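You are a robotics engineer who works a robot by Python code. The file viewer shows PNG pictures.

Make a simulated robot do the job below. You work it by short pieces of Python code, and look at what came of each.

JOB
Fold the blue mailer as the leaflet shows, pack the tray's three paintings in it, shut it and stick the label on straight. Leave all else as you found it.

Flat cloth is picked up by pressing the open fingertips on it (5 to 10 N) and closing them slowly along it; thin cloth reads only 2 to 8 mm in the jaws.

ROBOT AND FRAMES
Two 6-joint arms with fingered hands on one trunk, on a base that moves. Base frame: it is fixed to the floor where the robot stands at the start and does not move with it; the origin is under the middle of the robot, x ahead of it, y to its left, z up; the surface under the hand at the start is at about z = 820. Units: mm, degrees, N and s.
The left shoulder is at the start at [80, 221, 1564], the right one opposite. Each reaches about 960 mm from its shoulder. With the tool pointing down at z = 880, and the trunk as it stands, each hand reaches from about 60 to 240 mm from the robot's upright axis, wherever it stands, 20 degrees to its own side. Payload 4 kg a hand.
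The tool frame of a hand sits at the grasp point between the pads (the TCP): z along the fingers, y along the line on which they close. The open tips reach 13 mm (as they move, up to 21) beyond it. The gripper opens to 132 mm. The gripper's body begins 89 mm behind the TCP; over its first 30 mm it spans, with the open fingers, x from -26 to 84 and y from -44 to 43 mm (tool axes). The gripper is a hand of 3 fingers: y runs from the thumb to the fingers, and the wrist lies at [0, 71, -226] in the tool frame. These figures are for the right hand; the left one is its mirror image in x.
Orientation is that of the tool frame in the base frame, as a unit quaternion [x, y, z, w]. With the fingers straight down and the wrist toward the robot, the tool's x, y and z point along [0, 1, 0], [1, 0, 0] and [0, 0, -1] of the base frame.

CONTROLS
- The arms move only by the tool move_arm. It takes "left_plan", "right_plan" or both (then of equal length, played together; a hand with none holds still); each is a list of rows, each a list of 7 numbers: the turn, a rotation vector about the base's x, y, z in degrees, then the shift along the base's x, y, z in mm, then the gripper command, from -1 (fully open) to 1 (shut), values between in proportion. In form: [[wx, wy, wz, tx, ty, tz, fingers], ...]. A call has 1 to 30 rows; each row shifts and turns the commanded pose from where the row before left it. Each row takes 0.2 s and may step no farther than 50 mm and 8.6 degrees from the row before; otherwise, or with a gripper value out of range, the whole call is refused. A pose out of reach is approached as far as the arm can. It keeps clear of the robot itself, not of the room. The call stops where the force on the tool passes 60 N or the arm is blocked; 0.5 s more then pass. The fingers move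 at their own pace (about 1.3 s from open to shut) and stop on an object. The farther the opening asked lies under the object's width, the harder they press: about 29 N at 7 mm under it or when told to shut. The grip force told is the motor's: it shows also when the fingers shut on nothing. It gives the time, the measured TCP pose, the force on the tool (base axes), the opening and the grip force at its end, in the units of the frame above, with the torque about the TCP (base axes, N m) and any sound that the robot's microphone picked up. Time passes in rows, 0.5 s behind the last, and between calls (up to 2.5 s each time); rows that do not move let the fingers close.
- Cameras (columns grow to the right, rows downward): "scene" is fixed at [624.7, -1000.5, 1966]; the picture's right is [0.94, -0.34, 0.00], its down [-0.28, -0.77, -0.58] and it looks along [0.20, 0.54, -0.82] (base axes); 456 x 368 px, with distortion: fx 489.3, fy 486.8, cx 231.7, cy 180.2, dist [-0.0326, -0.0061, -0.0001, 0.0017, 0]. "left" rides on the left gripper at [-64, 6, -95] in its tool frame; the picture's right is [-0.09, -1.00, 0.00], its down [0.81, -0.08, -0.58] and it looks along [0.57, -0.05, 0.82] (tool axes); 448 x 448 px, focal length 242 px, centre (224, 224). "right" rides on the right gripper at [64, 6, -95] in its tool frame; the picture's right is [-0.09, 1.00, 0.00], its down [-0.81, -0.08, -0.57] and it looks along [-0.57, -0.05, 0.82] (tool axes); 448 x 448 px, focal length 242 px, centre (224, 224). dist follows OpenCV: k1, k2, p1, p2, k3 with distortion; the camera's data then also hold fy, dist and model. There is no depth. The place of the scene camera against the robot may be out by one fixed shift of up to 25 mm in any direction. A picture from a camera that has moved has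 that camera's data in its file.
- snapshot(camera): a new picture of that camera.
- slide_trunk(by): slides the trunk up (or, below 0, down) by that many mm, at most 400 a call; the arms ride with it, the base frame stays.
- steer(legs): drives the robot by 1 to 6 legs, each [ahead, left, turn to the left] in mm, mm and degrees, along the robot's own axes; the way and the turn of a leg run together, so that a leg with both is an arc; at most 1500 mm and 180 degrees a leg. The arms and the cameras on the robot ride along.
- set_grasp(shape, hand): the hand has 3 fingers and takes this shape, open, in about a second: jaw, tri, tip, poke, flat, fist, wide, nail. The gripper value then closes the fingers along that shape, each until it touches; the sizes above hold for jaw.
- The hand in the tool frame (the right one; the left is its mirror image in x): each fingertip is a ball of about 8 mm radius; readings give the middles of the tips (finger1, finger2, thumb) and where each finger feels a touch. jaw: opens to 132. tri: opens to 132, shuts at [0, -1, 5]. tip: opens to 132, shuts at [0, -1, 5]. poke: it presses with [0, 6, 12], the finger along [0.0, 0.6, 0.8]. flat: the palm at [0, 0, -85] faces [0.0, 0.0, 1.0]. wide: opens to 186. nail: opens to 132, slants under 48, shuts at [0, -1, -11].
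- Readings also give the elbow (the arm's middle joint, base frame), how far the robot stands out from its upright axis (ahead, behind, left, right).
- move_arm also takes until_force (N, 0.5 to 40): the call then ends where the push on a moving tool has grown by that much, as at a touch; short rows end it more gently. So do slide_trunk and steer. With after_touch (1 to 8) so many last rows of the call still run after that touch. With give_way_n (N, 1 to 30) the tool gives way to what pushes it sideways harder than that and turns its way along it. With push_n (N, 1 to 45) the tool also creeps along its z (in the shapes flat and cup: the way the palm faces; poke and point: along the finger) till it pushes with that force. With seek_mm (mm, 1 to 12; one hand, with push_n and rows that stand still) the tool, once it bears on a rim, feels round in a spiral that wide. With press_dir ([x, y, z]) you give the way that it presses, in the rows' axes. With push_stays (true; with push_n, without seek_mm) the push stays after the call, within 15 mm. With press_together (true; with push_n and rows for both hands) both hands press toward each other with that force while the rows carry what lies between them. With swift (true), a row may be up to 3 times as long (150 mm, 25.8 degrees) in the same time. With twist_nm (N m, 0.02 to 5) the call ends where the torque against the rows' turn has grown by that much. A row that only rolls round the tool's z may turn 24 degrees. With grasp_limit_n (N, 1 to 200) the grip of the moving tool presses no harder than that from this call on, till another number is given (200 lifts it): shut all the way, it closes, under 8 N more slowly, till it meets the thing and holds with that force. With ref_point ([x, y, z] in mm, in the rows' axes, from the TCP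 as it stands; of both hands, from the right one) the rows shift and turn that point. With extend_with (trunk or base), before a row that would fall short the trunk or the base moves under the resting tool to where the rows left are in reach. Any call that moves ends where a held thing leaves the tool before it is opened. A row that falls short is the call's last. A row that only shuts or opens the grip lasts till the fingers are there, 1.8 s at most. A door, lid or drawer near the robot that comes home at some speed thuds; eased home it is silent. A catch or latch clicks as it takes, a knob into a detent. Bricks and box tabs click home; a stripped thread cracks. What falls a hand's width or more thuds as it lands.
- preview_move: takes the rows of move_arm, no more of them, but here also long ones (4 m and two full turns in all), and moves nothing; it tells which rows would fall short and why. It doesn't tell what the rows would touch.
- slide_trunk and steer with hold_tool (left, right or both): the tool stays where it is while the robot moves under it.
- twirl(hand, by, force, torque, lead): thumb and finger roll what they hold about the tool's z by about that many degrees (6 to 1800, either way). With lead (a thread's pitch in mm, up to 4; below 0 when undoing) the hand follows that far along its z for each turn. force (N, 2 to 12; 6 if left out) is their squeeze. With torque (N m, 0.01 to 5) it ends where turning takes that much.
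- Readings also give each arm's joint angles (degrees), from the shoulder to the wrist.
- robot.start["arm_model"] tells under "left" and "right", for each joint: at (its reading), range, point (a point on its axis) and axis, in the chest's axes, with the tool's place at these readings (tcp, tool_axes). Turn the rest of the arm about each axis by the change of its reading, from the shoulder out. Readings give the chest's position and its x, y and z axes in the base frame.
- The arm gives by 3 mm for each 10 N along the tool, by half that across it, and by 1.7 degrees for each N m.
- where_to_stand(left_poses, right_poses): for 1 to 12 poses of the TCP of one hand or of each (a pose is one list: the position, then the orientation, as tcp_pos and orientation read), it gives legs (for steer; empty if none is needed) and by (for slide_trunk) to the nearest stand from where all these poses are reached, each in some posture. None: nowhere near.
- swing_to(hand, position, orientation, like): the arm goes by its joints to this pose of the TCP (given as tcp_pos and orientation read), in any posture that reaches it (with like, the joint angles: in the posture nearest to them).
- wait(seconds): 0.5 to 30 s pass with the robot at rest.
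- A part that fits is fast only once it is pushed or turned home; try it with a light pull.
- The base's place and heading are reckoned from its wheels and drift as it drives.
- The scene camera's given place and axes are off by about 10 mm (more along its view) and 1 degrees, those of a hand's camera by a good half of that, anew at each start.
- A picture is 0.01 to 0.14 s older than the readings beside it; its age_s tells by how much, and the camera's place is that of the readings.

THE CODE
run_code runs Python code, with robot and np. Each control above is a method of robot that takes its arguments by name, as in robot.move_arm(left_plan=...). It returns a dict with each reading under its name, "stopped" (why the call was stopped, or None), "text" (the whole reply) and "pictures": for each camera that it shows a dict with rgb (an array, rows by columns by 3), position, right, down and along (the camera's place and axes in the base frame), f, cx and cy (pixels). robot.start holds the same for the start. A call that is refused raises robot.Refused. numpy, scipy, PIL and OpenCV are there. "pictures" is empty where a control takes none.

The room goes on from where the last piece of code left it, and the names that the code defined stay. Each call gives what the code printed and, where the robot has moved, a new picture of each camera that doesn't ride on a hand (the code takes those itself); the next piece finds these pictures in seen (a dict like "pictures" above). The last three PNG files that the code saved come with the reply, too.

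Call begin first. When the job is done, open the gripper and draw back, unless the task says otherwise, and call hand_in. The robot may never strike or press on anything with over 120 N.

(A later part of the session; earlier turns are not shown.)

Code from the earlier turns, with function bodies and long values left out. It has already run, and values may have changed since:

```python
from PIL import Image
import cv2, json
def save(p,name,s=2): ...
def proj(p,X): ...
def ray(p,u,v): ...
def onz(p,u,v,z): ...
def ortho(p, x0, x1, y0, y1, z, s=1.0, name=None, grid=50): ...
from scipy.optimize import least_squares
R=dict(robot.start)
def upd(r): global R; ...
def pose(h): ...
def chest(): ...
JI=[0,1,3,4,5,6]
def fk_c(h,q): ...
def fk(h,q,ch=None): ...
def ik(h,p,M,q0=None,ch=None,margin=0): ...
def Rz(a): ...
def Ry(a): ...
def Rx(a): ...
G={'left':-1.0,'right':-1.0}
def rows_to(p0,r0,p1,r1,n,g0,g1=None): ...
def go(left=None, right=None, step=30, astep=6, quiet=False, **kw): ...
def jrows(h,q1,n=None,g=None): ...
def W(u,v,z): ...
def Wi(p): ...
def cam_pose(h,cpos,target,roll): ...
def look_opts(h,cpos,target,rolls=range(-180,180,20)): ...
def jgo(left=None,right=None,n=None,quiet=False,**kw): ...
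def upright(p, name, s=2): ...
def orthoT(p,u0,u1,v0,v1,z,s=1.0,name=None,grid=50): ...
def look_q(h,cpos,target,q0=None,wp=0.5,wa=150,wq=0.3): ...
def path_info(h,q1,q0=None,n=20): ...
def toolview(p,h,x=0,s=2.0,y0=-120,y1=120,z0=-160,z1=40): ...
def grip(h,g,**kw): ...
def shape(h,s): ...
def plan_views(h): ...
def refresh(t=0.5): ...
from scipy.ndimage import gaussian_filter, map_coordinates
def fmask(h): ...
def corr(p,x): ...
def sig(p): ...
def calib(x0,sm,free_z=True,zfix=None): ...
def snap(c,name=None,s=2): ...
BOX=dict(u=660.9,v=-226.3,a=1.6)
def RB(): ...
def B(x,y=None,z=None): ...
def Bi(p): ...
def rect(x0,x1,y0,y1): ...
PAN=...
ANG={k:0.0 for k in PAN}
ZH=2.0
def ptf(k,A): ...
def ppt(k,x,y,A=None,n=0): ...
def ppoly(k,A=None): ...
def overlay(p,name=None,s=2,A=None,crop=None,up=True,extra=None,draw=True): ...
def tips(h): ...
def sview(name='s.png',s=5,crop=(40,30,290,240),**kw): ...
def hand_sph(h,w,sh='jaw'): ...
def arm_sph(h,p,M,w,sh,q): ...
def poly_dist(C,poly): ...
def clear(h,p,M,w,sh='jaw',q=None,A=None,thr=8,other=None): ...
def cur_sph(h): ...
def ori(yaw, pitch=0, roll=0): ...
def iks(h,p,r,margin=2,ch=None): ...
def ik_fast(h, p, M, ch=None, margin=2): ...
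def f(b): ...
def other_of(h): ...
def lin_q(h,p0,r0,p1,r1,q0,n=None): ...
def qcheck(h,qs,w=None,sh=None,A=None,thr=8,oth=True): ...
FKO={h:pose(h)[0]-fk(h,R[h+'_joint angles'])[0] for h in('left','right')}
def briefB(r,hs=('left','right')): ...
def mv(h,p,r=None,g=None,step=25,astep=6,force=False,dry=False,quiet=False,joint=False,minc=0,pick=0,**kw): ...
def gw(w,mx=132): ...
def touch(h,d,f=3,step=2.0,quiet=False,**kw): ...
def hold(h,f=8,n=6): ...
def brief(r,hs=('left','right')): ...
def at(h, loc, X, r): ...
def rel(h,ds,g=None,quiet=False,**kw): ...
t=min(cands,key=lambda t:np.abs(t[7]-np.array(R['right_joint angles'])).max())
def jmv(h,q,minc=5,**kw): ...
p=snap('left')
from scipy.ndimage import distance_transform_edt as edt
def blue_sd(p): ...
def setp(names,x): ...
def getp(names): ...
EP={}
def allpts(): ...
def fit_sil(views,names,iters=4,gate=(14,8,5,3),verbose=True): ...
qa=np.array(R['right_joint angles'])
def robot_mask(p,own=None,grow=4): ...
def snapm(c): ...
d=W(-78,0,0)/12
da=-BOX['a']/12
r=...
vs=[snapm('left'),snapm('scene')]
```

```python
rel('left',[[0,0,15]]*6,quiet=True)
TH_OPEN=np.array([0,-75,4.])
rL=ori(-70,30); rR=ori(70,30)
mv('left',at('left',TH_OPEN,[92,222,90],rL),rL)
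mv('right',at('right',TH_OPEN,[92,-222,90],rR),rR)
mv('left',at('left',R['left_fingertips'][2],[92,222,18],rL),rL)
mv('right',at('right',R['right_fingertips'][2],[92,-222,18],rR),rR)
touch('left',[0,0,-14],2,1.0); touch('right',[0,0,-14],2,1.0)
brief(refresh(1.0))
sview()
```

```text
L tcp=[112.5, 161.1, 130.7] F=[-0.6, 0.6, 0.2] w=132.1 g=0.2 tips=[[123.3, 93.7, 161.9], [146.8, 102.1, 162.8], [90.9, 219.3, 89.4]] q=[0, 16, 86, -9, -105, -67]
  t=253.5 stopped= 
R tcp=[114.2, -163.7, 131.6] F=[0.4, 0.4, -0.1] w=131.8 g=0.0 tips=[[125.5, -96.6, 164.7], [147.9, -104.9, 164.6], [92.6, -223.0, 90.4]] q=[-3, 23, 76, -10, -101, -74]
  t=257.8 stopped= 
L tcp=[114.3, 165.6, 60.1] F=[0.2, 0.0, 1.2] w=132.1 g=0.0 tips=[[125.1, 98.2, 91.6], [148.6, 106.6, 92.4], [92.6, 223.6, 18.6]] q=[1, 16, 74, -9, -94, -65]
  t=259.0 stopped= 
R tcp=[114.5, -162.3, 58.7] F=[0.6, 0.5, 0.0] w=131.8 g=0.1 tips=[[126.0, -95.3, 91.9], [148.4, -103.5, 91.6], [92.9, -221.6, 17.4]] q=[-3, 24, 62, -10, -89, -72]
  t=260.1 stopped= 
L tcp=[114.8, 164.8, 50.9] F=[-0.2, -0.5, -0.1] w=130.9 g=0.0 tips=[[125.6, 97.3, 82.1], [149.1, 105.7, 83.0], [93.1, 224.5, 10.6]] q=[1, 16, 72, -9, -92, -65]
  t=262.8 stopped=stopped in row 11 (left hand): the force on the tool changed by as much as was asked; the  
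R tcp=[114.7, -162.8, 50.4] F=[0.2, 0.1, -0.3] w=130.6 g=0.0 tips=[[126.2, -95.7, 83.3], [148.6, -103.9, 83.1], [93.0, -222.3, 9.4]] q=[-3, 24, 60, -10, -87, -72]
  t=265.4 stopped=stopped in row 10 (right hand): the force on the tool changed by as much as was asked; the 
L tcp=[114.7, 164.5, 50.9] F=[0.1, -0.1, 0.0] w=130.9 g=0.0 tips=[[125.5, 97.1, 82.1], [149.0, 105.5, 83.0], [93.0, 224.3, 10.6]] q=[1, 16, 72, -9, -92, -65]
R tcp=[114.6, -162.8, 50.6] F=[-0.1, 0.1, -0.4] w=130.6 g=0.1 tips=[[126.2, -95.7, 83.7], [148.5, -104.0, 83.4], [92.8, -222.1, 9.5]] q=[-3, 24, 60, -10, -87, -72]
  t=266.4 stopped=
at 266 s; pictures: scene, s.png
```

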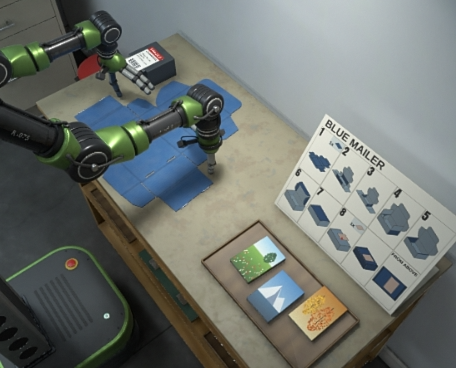

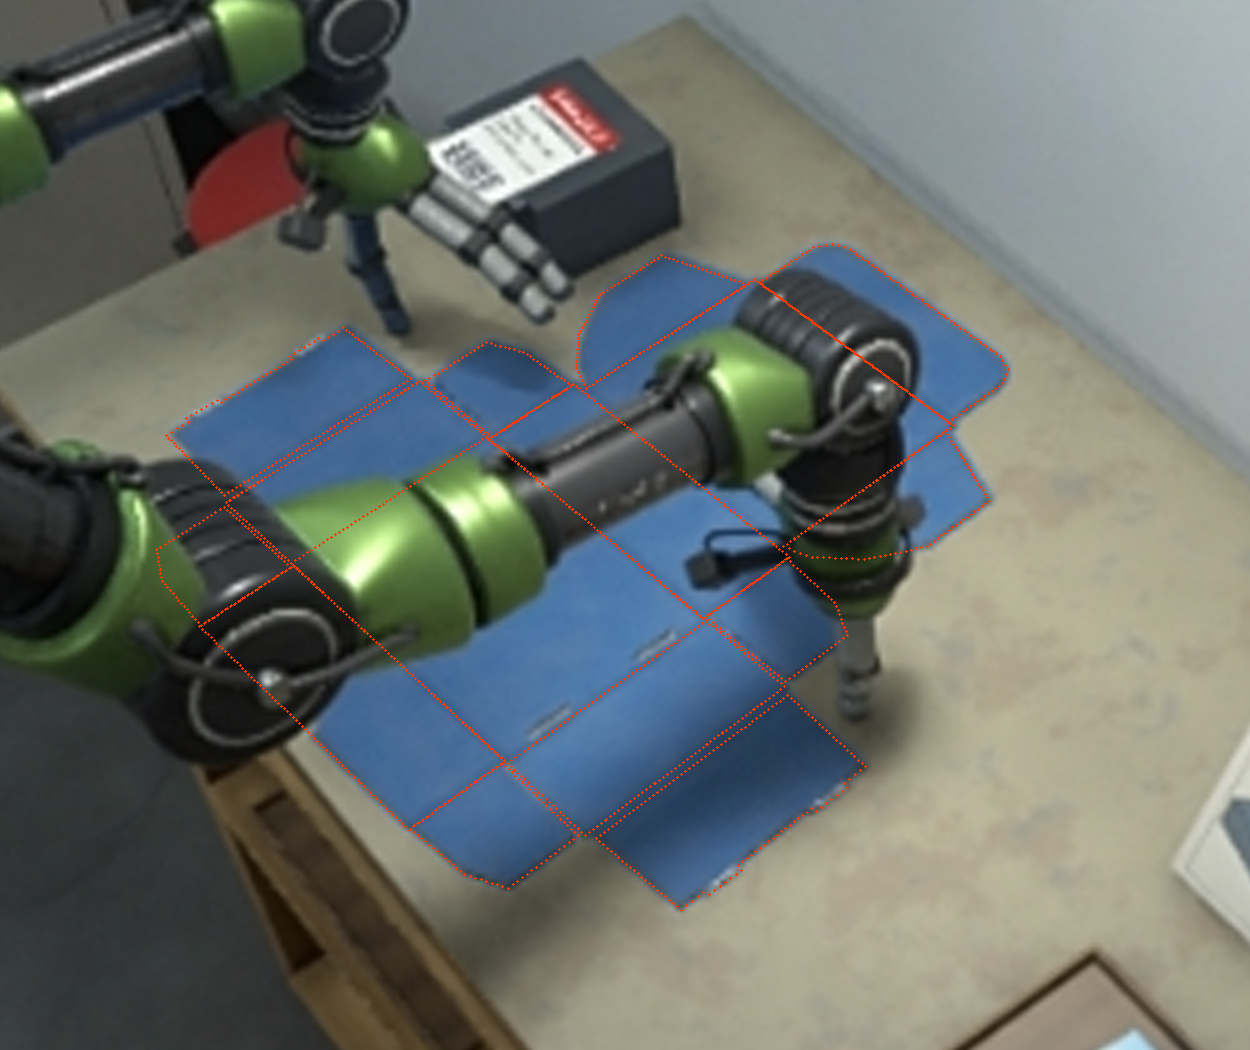

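```python
tl=Wi(tips('left')[2]); tr=Wi(tips('right')[2]); print(tl,tr)
n=16
dl=W(660-tl[0],-226+222-tl[1],0)/n; dr=W(660-tr[0],-226-222-tr[1],0)/n
r=upd(robot.move_arm(left_plan=[[0,0,0,0,0,0,-1]]*3+[[0,0,0,*map(float,dl),-1]]*n+[[0,0,0,0,0,0,-1]]*2,right_plan=[[0,0,0,0,0,0,-1]]*3+[[0,0,0,*map(float,dr),-1]]*n+[[0,0,0,0,0,0,-1]]*2,push_n=2,press_dir=[0,0,-1]))
BOX.update(u=582,a=0); brief(r)
vs=[snapm('left'),snapm('right'),snapm('scene')]; fit_sil(vs,['u','v','a']); overlay(vs[0],'l.png',2); sview()
```

```text
[708.63941398   6.13091837 830.57487408] [ 746.82350286 -438.58110139  829.46415175]
L tcp=[104.8, 165.0, 49.8] F=[0.6, 0.4, 2.0] w=131.0 g=0.1 tips=[[121.1, 98.7, 81.0], [143.9, 109.0, 81.9], [78.2, 222.8, 9.5]] q=[0, 8, 82, -9, -94, -64] touch=[None, None, [74.6, 225.4, -0.1]]
R tcp=[93.4, -162.1, 50.2] F=[0.6, 0.4, 2.1] w=131.4 g=0.1 tips=[[99.1, -94.1, 82.9], [122.1, -100.4, 82.7], [76.9, -223.3, 9.3]] q=[-2, 9, 81, -10, -93, -74] touch=[None, None, [75.7, -227.6, 0.2]]
  t=271.0 stopped= 
fit {'u': 580.0, 'v': -226.1, 'a': 0.6} n [65, 80, 178] rms 0.72
at 271 s; pictures: scene, l.png, s.png
```

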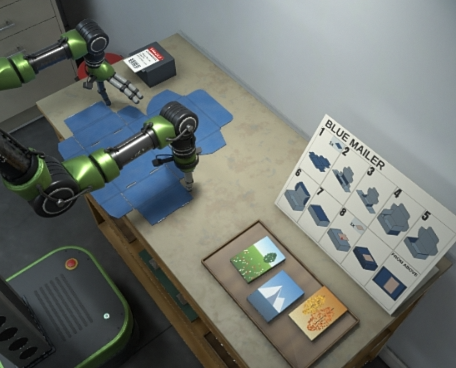

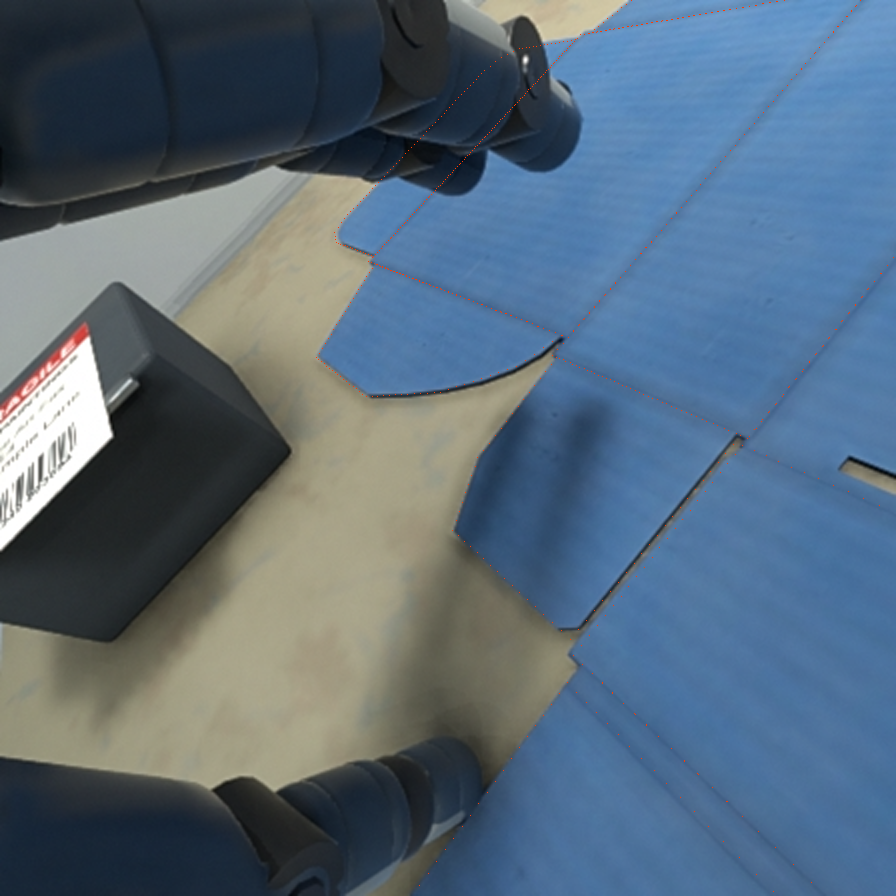

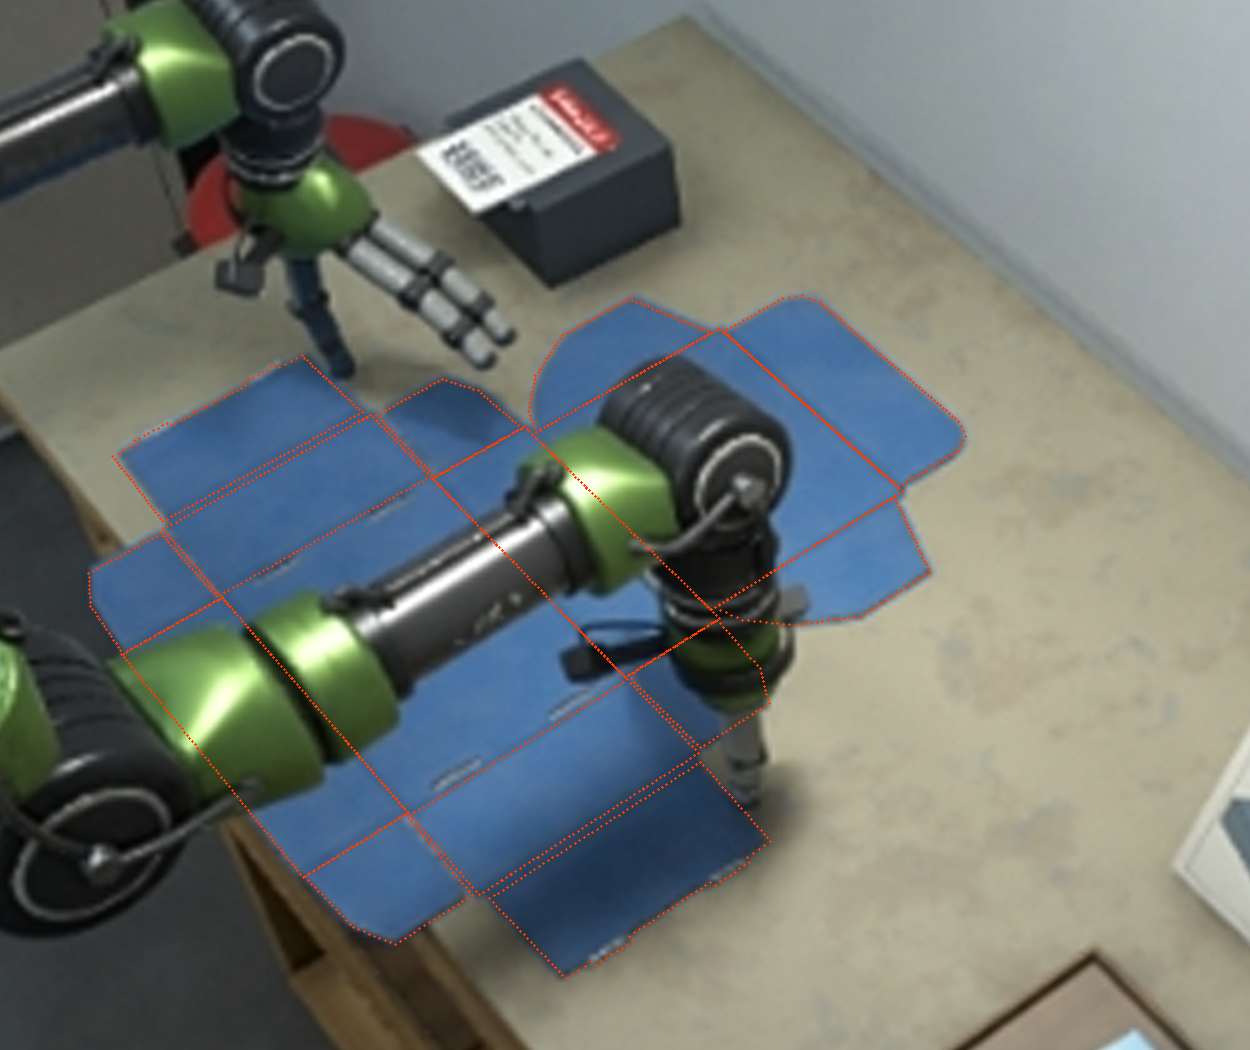

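```python
def both(dl,dr,n=4):
    r=upd(robot.move_arm(left_plan=[[0,0,0,*map(float,RB().apply(np.array(dl,float)/n)),G['left']]]*n,right_plan=[[0,0,0,*map(float,RB().apply(np.array(dr,float)/n)),G['right']]]*n)); return r
both([5,0,80],[5,0,80])
def sim(h,poses,w,sh='jaw',As=None,other=None,thr=8):
    # poses: list of (p, Rot); prints joints and clearance per pose
    q=None
    for i,(p,r) in enumerate(poses):
        o=ik_fast(h,p-FKO[h],r.as_matrix())
        if not o: print(i,'UNREACHABLE'); continue
        q=o[0] if q is None else min(o,key=lambda a:np.abs(a-q).max())
        print(i,Bi(p).round(),q.round().astype(int)[JI],clear(h,p,r.as_matrix(),w,sh,q,As[i] if As else None,thr,other))
def hyp(h,p,r,w,sh='jaw'):
    o=ik_fast(h,p-FKO[h],r.as_matrix()); return arm_sph(h,p,r.as_matrix(),w,sh,o[0] if o else None)
def AA(**kw):
    A=dict(ANG); A.update(kw); return A
pL,rL=B(10,55,17),ori(100,0)
oL=hyp('left',pL,rL,70)
sim('left',[(pL,rL)],70)
rR=ori(5,45); thl=np.array([0,-49,4.])
ths=[0,20,40,60,80,100,120]
sim('right',[(at('right',thl,ppt('front',-132,-45,AA(front=t),-11),rR),rR) for t in ths],80,As=[AA(front=t) for t in ths],other=oL)
```

```text
0 [10. 55. 17.] [-15  -3  89  38 -70 108] {'base': (0.7, 'f3'), 'sideL': (4.4, 'f3'), 'table': (3.7, 'f3')}
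0 [-100.  -42.   28.] [-50 -23 105  -4 -78  45] {'front': (-9.0, 't2')}
1 [-101.  -42.   48.] [-50 -24 109  -3 -82  45] {'front': (-2.7, 't2')}
2 [-95. -42.  66.] [-49 -24 112  -3 -85  43] {'front': (2.0, 't3')}
3 [-82. -42.  82.] [-47 -23 114  -3 -87  41] {'front': (2.0, 't3')}
4 [-66. -42.  92.] [-44 -21 114  -3 -89  38] {'front': (1.9, 't3')}
5 [-47. -42.  96.] [-41 -19 113  -3 -91  35] {'front': (1.9, 't3'), 'other': (31, 'f3', 'palm')}
6 [-27. -42.  93.] [-39 -17 111  -3 -90  32] {'front': (1.8, 't3'), 'other': (27, 'f3', 'palm')}
at 272 s; pictures: scene
```

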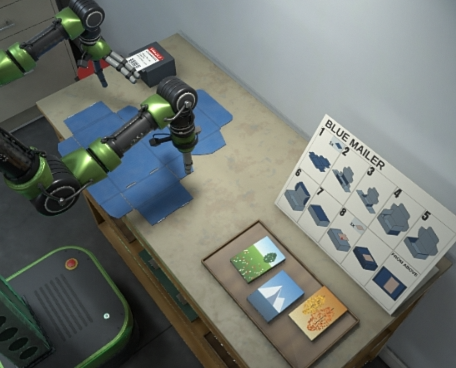

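```python
grip('left',gw(70)); grip('right',gw(80))
mv('left',pL+[0,0,90],rL); mv('left',pL+[0,0,10],rL)
touch('left',[0,0,-14],3,1.5); hold('left',12)
thl=np.array(R['right_fingertips'][2]); print(thl)
mv('right',at('right',thl,[-172,-45,100],rR),rR)
mv('right',at('right',thl,[-172,-45,-22],rR),rR)
def path(h,poses,g=None,quiet=False,still=0,maxstep=20,maxang=6,**kw):
    if g is not None: G[h]=g
    p0,r0=pose(h); rows=[]
    for p,r in poses:
        n=max(1,int(np.ceil(np.linalg.norm(p-p0)/maxstep)),int(np.ceil(np.degrees((r*r0.inv()).magnitude())/maxang)))
        rows+=rows_to(p0,r0,p,r,n,G[h]); p0,r0=np.array(p),r
    rows+=[[0,0,0,0,0,0,G[h]]]*still
    for i in range(0,len(rows),30):
        r=upd(robot.move_arm(**{h+'_plan':rows[i:i+30]},**kw))
        if r['stopped'] or any('out of reach' in k for k in r): break
    if not quiet: brief(r,[h])
    return r
def arcF(t0,t1,st=5): return [(at('right',thl,ppt('front',-132,-45,AA(front=t),-11),rR),rR) for t in np.linspace(t0,t1,int(abs(t1-t0)/st)+1)]
path('right',[(at('right',thl,[-140,-45,-22],rR),rR)]+arcF(0,45),still=5,maxstep=8)
ANG['front']=45
overlay(snap('left'),'l.png',2); overlay(snap('right'),'r.png',2)
```

```text
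L tcp=[10.2, 55.6, 106.5] F=[-0.3, -0.2, -0.3] w=69.2 g=0.1 tips=[[14.2, 99.7, 101.2], [-9.9, 96.2, 101.8], [17.8, 12.2, 102.6]] q=[-15, -3, 104, 36, -82, 117]
  t=282.2 stopped= 
L tcp=[8.9, 53.7, 27.0] F=[-0.7, -1.2, 0.1] w=69.2 g=0.0 tips=[[12.8, 97.9, 21.7], [-11.2, 94.4, 22.4], [16.5, 10.4, 23.1]] q=[-15, -3, 90, 38, -72, 109]
  t=283.6 stopped= 
L tcp=[9.8, 55.1, 16.8] F=[-0.9, -0.4, -1.4] w=69.5 g=0.0 tips=[[13.8, 99.2, 11.6], [-10.3, 95.7, 12.2], [17.4, 11.8, 12.8]] q=[-15, -3, 88, 38, -70, 108]
  t=286.0 stopped=stopped in row 10 (left hand): the force on the tool changed by as much as was asked; the  
L tcp=[9.8, 54.7, 16.3] F=[-2.3, 1.3, 11.1] w=70.3 g=0.0 tips=[[13.6, 98.9, 11.3], [-10.4, 95.3, 11.9], [17.5, 11.4, 12.1]] q=[-15, -2, 88, 38, -70, 108] touch=[[13.5, 101.0, 2.5], [-8.3, 97.2, 2.7], [18.3, 7.2, 1.2]]
  t=287.7 stopped= {'left_still pressing with': 12}
[  0.1 -48.5   4.9]
R tcp=[-139.8, -44.3, 138.6] F=[0.3, -0.7, 0.3] w=80.6 g=0.1 tips=[[-103.3, -29.0, 169.1], [-100.9, -52.4, 169.1], [-170.5, -47.0, 100.9]] q=[-58, -29, 127, -4, -95, 51]
  t=291.6 stopped= {'left_still pressing with': 12}
R tcp=[-143.1, -41.9, 15.4] F=[0.2, 0.2, -0.5] w=80.6 g=0.1 tips=[[-106.8, -26.5, 46.0], [-104.4, -50.0, 46.1], [-173.8, -44.6, -22.4]] q=[-59, -26, 104, -4, -76, 53]
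  t=293.3 stopped= {'left_still pressing with': 12}
R tcp=[-90.8, -41.8, 69.6] F=[-1.3, -0.8, -5.0] w=79.9 g=0.0 tips=[[-54.6, -26.4, 100.2], [-52.1, -49.9, 100.3], [-122.7, -44.5, 32.1]] q=[-48, -23, 112, -4, -85, 42] touch=[None, None, [-120.4, -45.8, 38.2]]
  t=297.9 stopped= {'left_still pressing with': 12}
at 298 s; pictures: scene, l.png, r.png
```

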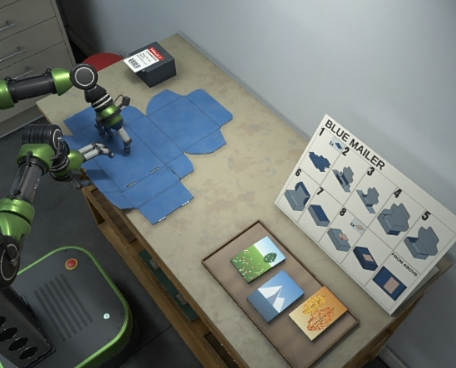

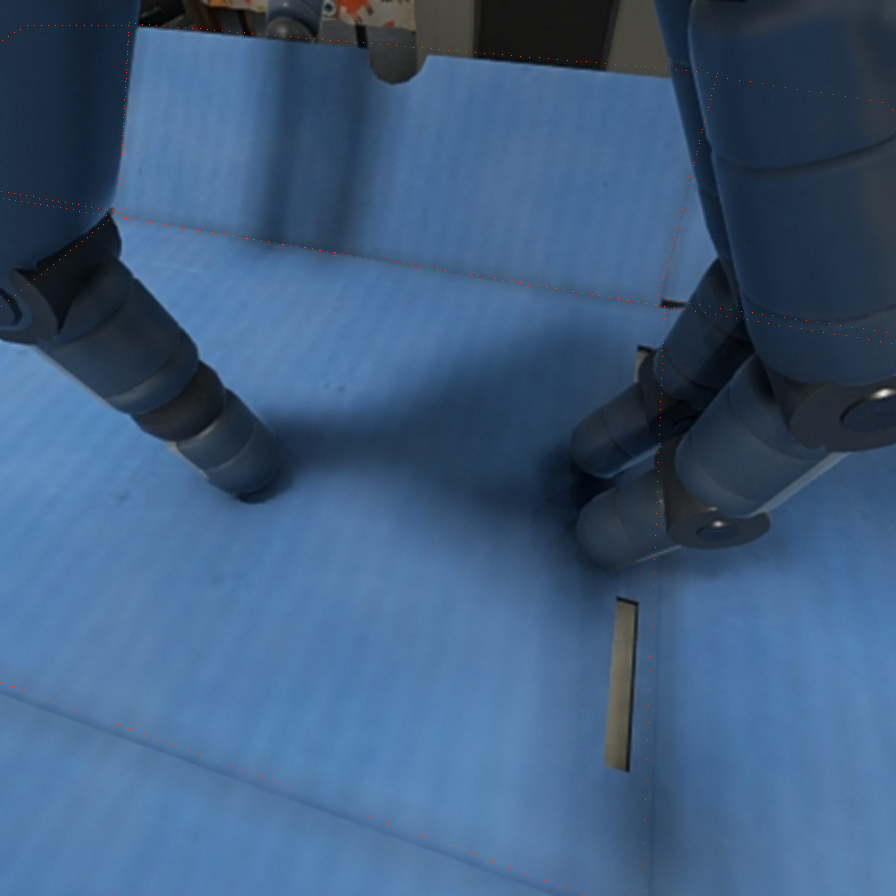

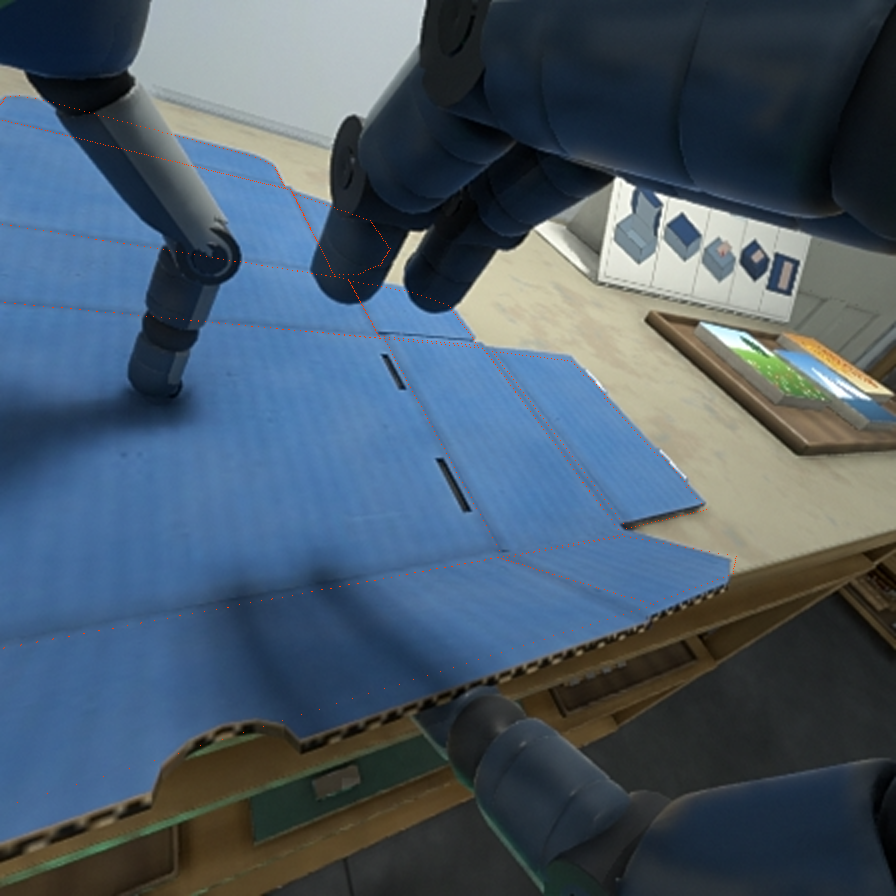

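```python
def pick_fit(obs,names,verbose=True):
    # obs: (view,(px,py),panel,(x,y)) point, or (view,(px,py),panel,(x,y),(x2,y2)) point-on-line
    x0=getp(names)
    def f(x):
        setp(names,x); o=[]
        for ob in obs:
            p,uv,k=ob[:3]; a=proj(p,B(ppt(k,*ob[3])))
            if len(ob)==4: o+=list(a-uv)
            else:
                b=proj(p,B(ppt(k,*ob[4]))); e=(b-a)/np.linalg.norm(b-a); d=np.array(uv)-a; o.append(e[0]*d[1]-e[1]*d[0])
        return np.r_[o,0.01*(x-x0)]
    s=least_squares(f,x0); setp(names,s.x); print(dict(zip(names,s.x.round(1).tolist())),s.fun[:-len(names)].round(1))
hold('left',18)
path('right',arcF(45,0)+[(at('right',thl,[-140,-45,-22],rR),rR)],still=5,maxstep=8)
vs=[snapm('left'),snapm('right'),snapm('scene')]; ANG['front']=20
fit_sil(vs,['u','v','a','front'])
overlay(vs[0],'l.png',2); overlay(vs[1],'r.png',2)
```

```text
L tcp=[11.5, 51.2, 16.5] F=[-0.9, -1.5, 16.1] w=69.5 g=0.0 tips=[[15.8, 96.1, 12.4], [-7.7, 91.2, 11.8], [19.2, 8.3, 12.6]] q=[-15, -2, 88, 38, -70, 108] touch=[[14.0, 96.0, 2.9], [-9.3, 91.9, 3.6], [18.8, 4.0, 2.2]]
  t=299.7 stopped= {'left_still pressing with': 18}
R tcp=[-109.8, -44.2, 16.2] F=[0.0, 0.3, -0.1] w=79.5 g=0.1 tips=[[-73.0, -29.3, 46.5], [-70.8, -52.8, 46.4], [-142.1, -46.3, -21.0]] q=[-51, -23, 103, -3, -76, 46]
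  t=303.3 stopped= {'left_still pressing with': 18}
fit {'u': 580.5, 'v': -224.6, 'a': 0.8, 'front': 23.3} n [16, 94, 188] rms 0.6
at 303 s; pictures: scene, l.png, r.png
```

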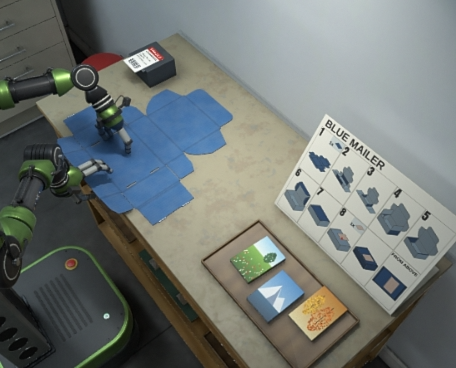

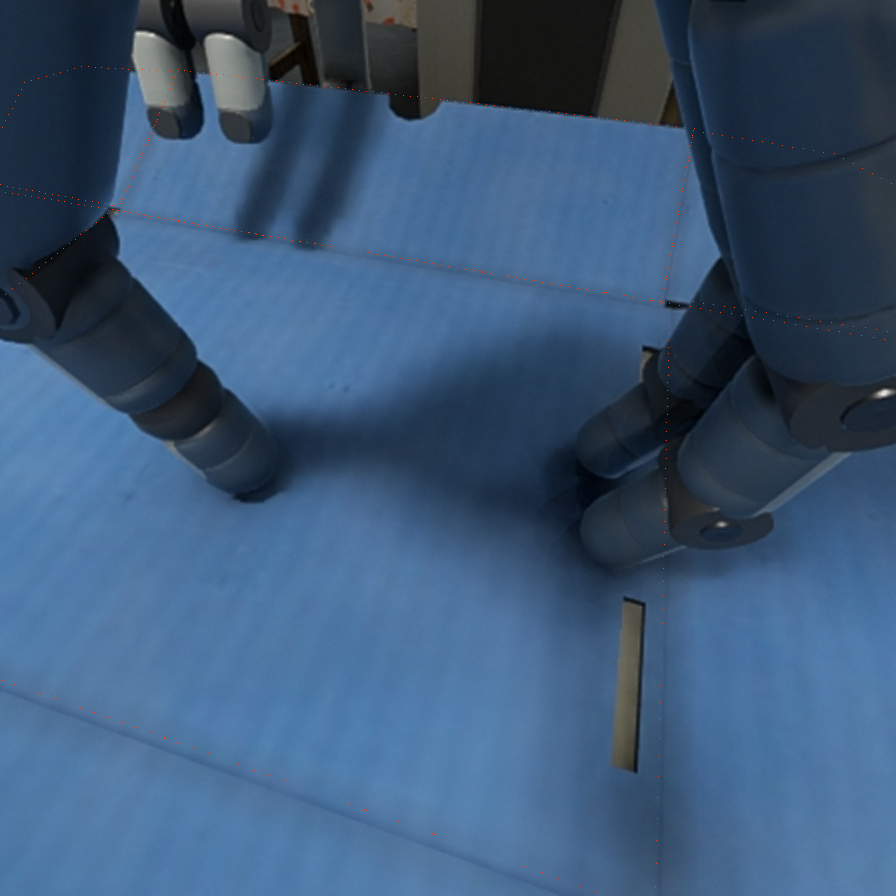

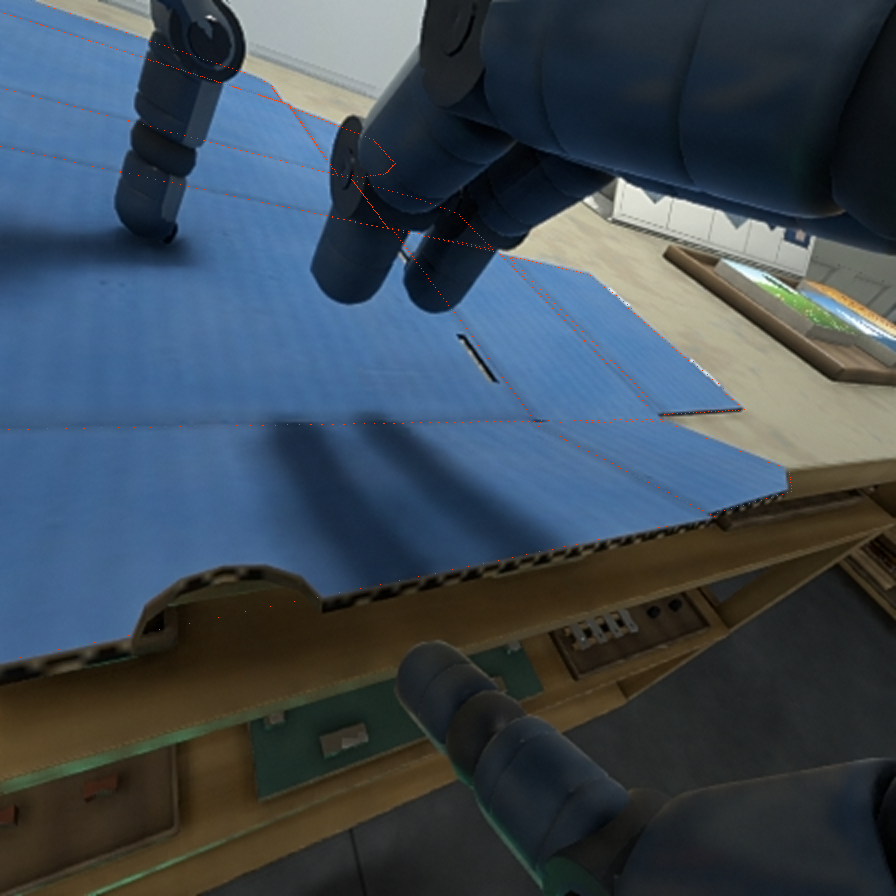

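```python
path('right',arcF(15,75),still=4,maxstep=8)
path('right',arcF(75,102),still=4,maxstep=8)
ANG['front']=100
vs=[snapm('left'),snapm('right'),snapm('scene')]; fit_sil(vs,['u','v','a','front']); overlay(vs[1],'r.png',2)
path('right',arcF(100,55),still=5,maxstep=8)
ANG['front']=80
vs=[snapm('left'),snapm('right'),snapm('scene')]; fit_sil(vs,['u','v','a','front']); overlay(vs[1],'r2.png',2); sview(crop=(30,50,260,250))
```

```text
R tcp=[-73.2, -42.1, 90.1] F=[-3.3, -0.2, -3.6] w=78.4 g=0.0 tips=[[-36.6, -27.3, 120.7], [-34.5, -50.8, 120.7], [-104.4, -44.6, 53.1]] q=[-45, -21, 114, -3, -89, 39] touch=[None, None, [-98.3, -44.8, 55.2]]
  t=307.5 stopped= {'left_still pressing with': 18}
R tcp=[-45.3, -41.2, 96.5] F=[-3.9, -0.8, -1.4] w=80.2 g=0.1 tips=[[-8.9, -25.8, 127.1], [-6.6, -49.3, 127.2], [-76.4, -44.1, 59.0]] q=[-41, -18, 113, -3, -91, 34] touch=[None, None, [-69.9, -43.8, 57.9]]
  t=309.7 stopped= {'left_still pressing with': 18}
fit {'u': 582.5, 'v': -224.4, 'a': 1.5, 'front': 99.6} n [11, 116, 194] rms 0.51
R tcp=[-86.9, -42.7, 77.1] F=[-0.2, -0.1, -0.1] w=79.1 g=0.2 tips=[[-50.3, -28.0, 107.7], [-48.3, -51.5, 107.7], [-118.0, -45.1, 39.5]] q=[-46, -22, 113, -3, -86, 40]
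  t=313.5 stopped= {'left_still pressing with': 18}
fit {'u': 583.8, 'v': -224.6, 'a': 1.4, 'front': 64.4} n [10, 133, 183] rms 0.57
at 313 s; pictures: scene, r.png, r2.png, s.png
```

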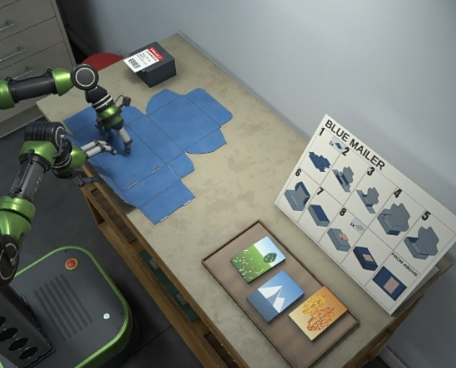

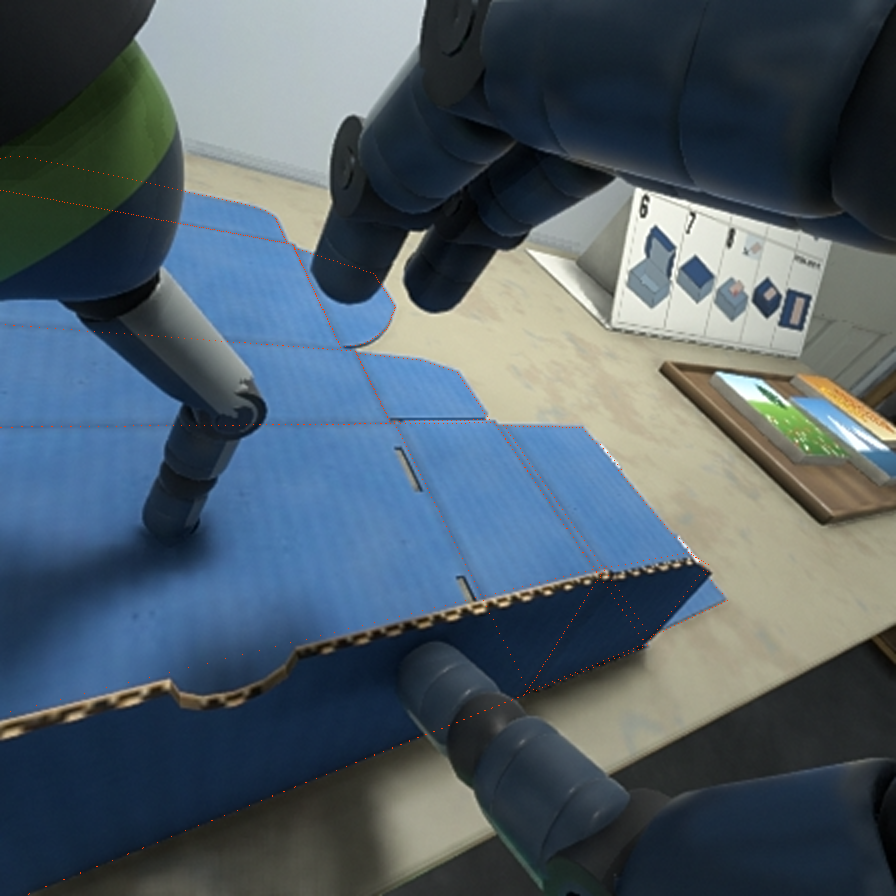

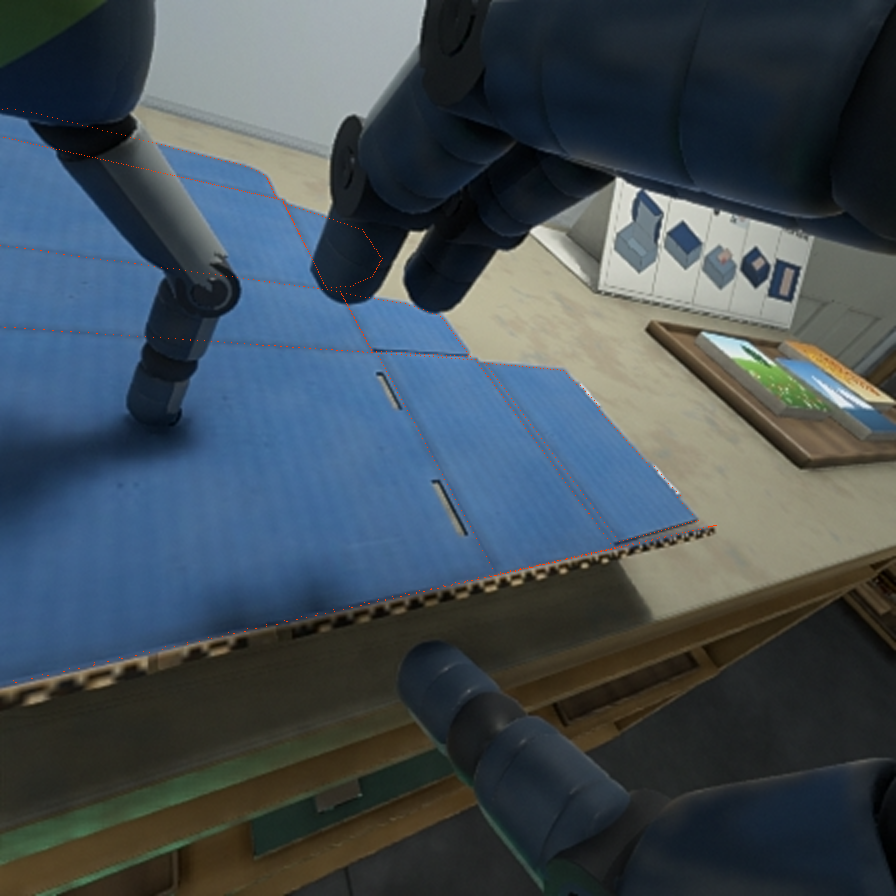

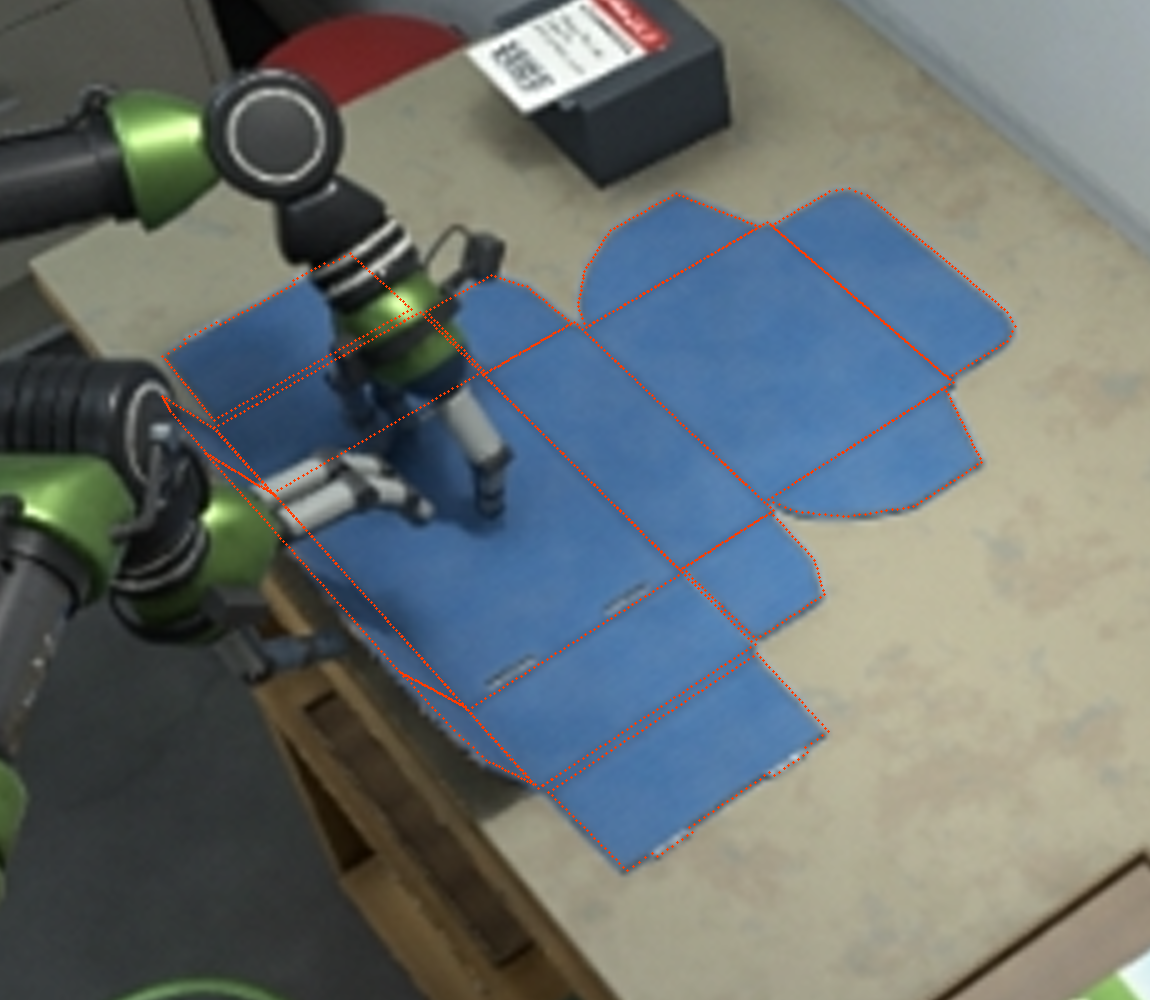

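```python
def place_hold(h,X,r,f=15,lift=25,w=None):
    p,r0=pose(h); path(h,[(p+[0,0,lift],r0)],quiet=True)
    if w is not None: grip(h,gw(w))
    mv(h,B(X[0],X[1],max(30,Bi(p)[2]+lift)),r,quiet=True,minc=-2); mv(h,B(X[0],X[1],26),r,quiet=True,minc=-2)
    touch(h,[0,0,-16],3,1.5,quiet=True); return hold(h,f)
place_hold('left',(32,52),ori(92,0),20)
ths=[100,115,125,135]
sim('right',[(at('right',thl,ppt('front',-132,-45,AA(front=t),-11),rR),rR) for t in ths],80,As=[AA(front=t) for t in ths],other=cur_sph('left'))
p,r=pose('left'); print(clear('left',p,r.as_matrix(),70,'jaw',R['left_joint angles'],AA(front=138),20))
```

```text
L tcp=[31.9, 52.5, 16.7] F=[-3.2, 1.6, 17.4] w=70.5 g=0.1 tips=[[42.2, 95.7, 11.6], [18.9, 94.4, 11.9], [32.8, 9.0, 12.3]] q=[-13, 3, 82, 39, -75, 100] touch=[[42.2, 97.8, 2.6], [18.9, 96.9, 3.1], [33.4, 4.4, 2.3]]
  t=320.4 stopped= {'left_still pressing with': 20}
0 [-48. -43.  96.] [-40 -18 113  -3 -91  34] {'front': (2.9, 't3')}
1 [-33. -43.  94.] [-38 -16 111  -3 -91  32] {'front': (2.8, 't3'), 'other': (32, 'f3', 'palm')}
2 [-24. -43.  91.] [-37 -15 110  -2 -90  31] {'front': (2.7, 't3'), 'other': (28, 'f3', 'palm')}
3 [-15. -43.  86.] [-36 -14 108  -2 -90  30] {'front': (2.6, 't3'), 'other': (26, 'f2', 'palm')}
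{'base': (0.7, 'f3'), 'sideL': (7.0, 'f3'), 'table': (3.7, 'f3')}
at 320 s; pictures: scene
```

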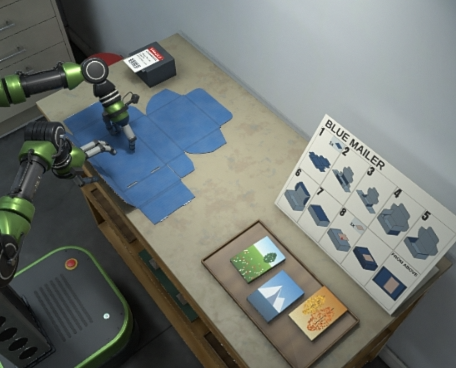

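```python
def look_fit(names,cams=('left','right','scene'),show=('right',),s=2,**kw):
    global vs
    vs=[snapm(c) for c in cams]
    if names: fit_sil(vs,names,**kw)
    for c,v in zip(cams,vs):
        if c in show:
            if c=='scene': overlay(v,'s.png',5,crop=(30,20,270,250))
            else: overlay(v,c[0]+'.png',s)
path('right',arcF(60,131),still=4,maxstep=8)
ANG['front']=128; look_fit(['u','v','a','front'],show=())
path('right',arcF(128,68),still=5,maxstep=8)
ANG['front']=85; look_fit(['u','v','a','front'],show=('right','scene'))
```

```text
R tcp=[-19.9, -43.1, 89.2] F=[-4.8, -0.7, 1.0] w=79.2 g=0.1 tips=[[17.1, -28.6, 119.4], [19.0, -52.1, 119.4], [-51.4, -45.4, 52.0]] q=[-37, -14, 108, -2, -91, 31] touch=[None, None, [-48.8, -49.8, 43.3]]
  t=324.4 stopped= {'left_still pressing with': 20}
fit {'u': 584.4, 'v': -224.5, 'a': 2.0, 'front': 128.6} n [19, 102, 194] rms 0.57
R tcp=[-74.1, -41.6, 86.2] F=[-0.2, 0.1, -0.2] w=79.2 g=0.0 tips=[[-37.5, -27.0, 116.9], [-35.7, -50.6, 117.0], [-105.0, -43.9, 48.5]] q=[-44, -21, 113, -3, -88, 38]
  t=328.4 stopped= {'left_still pressing with': 20}
fit {'u': 582.6, 'v': -225.5, 'a': 2.4, 'front': 84.8} n [0, 129, 205] rms 0.59
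at 328 s; pictures: scene, r.png, s.png
```

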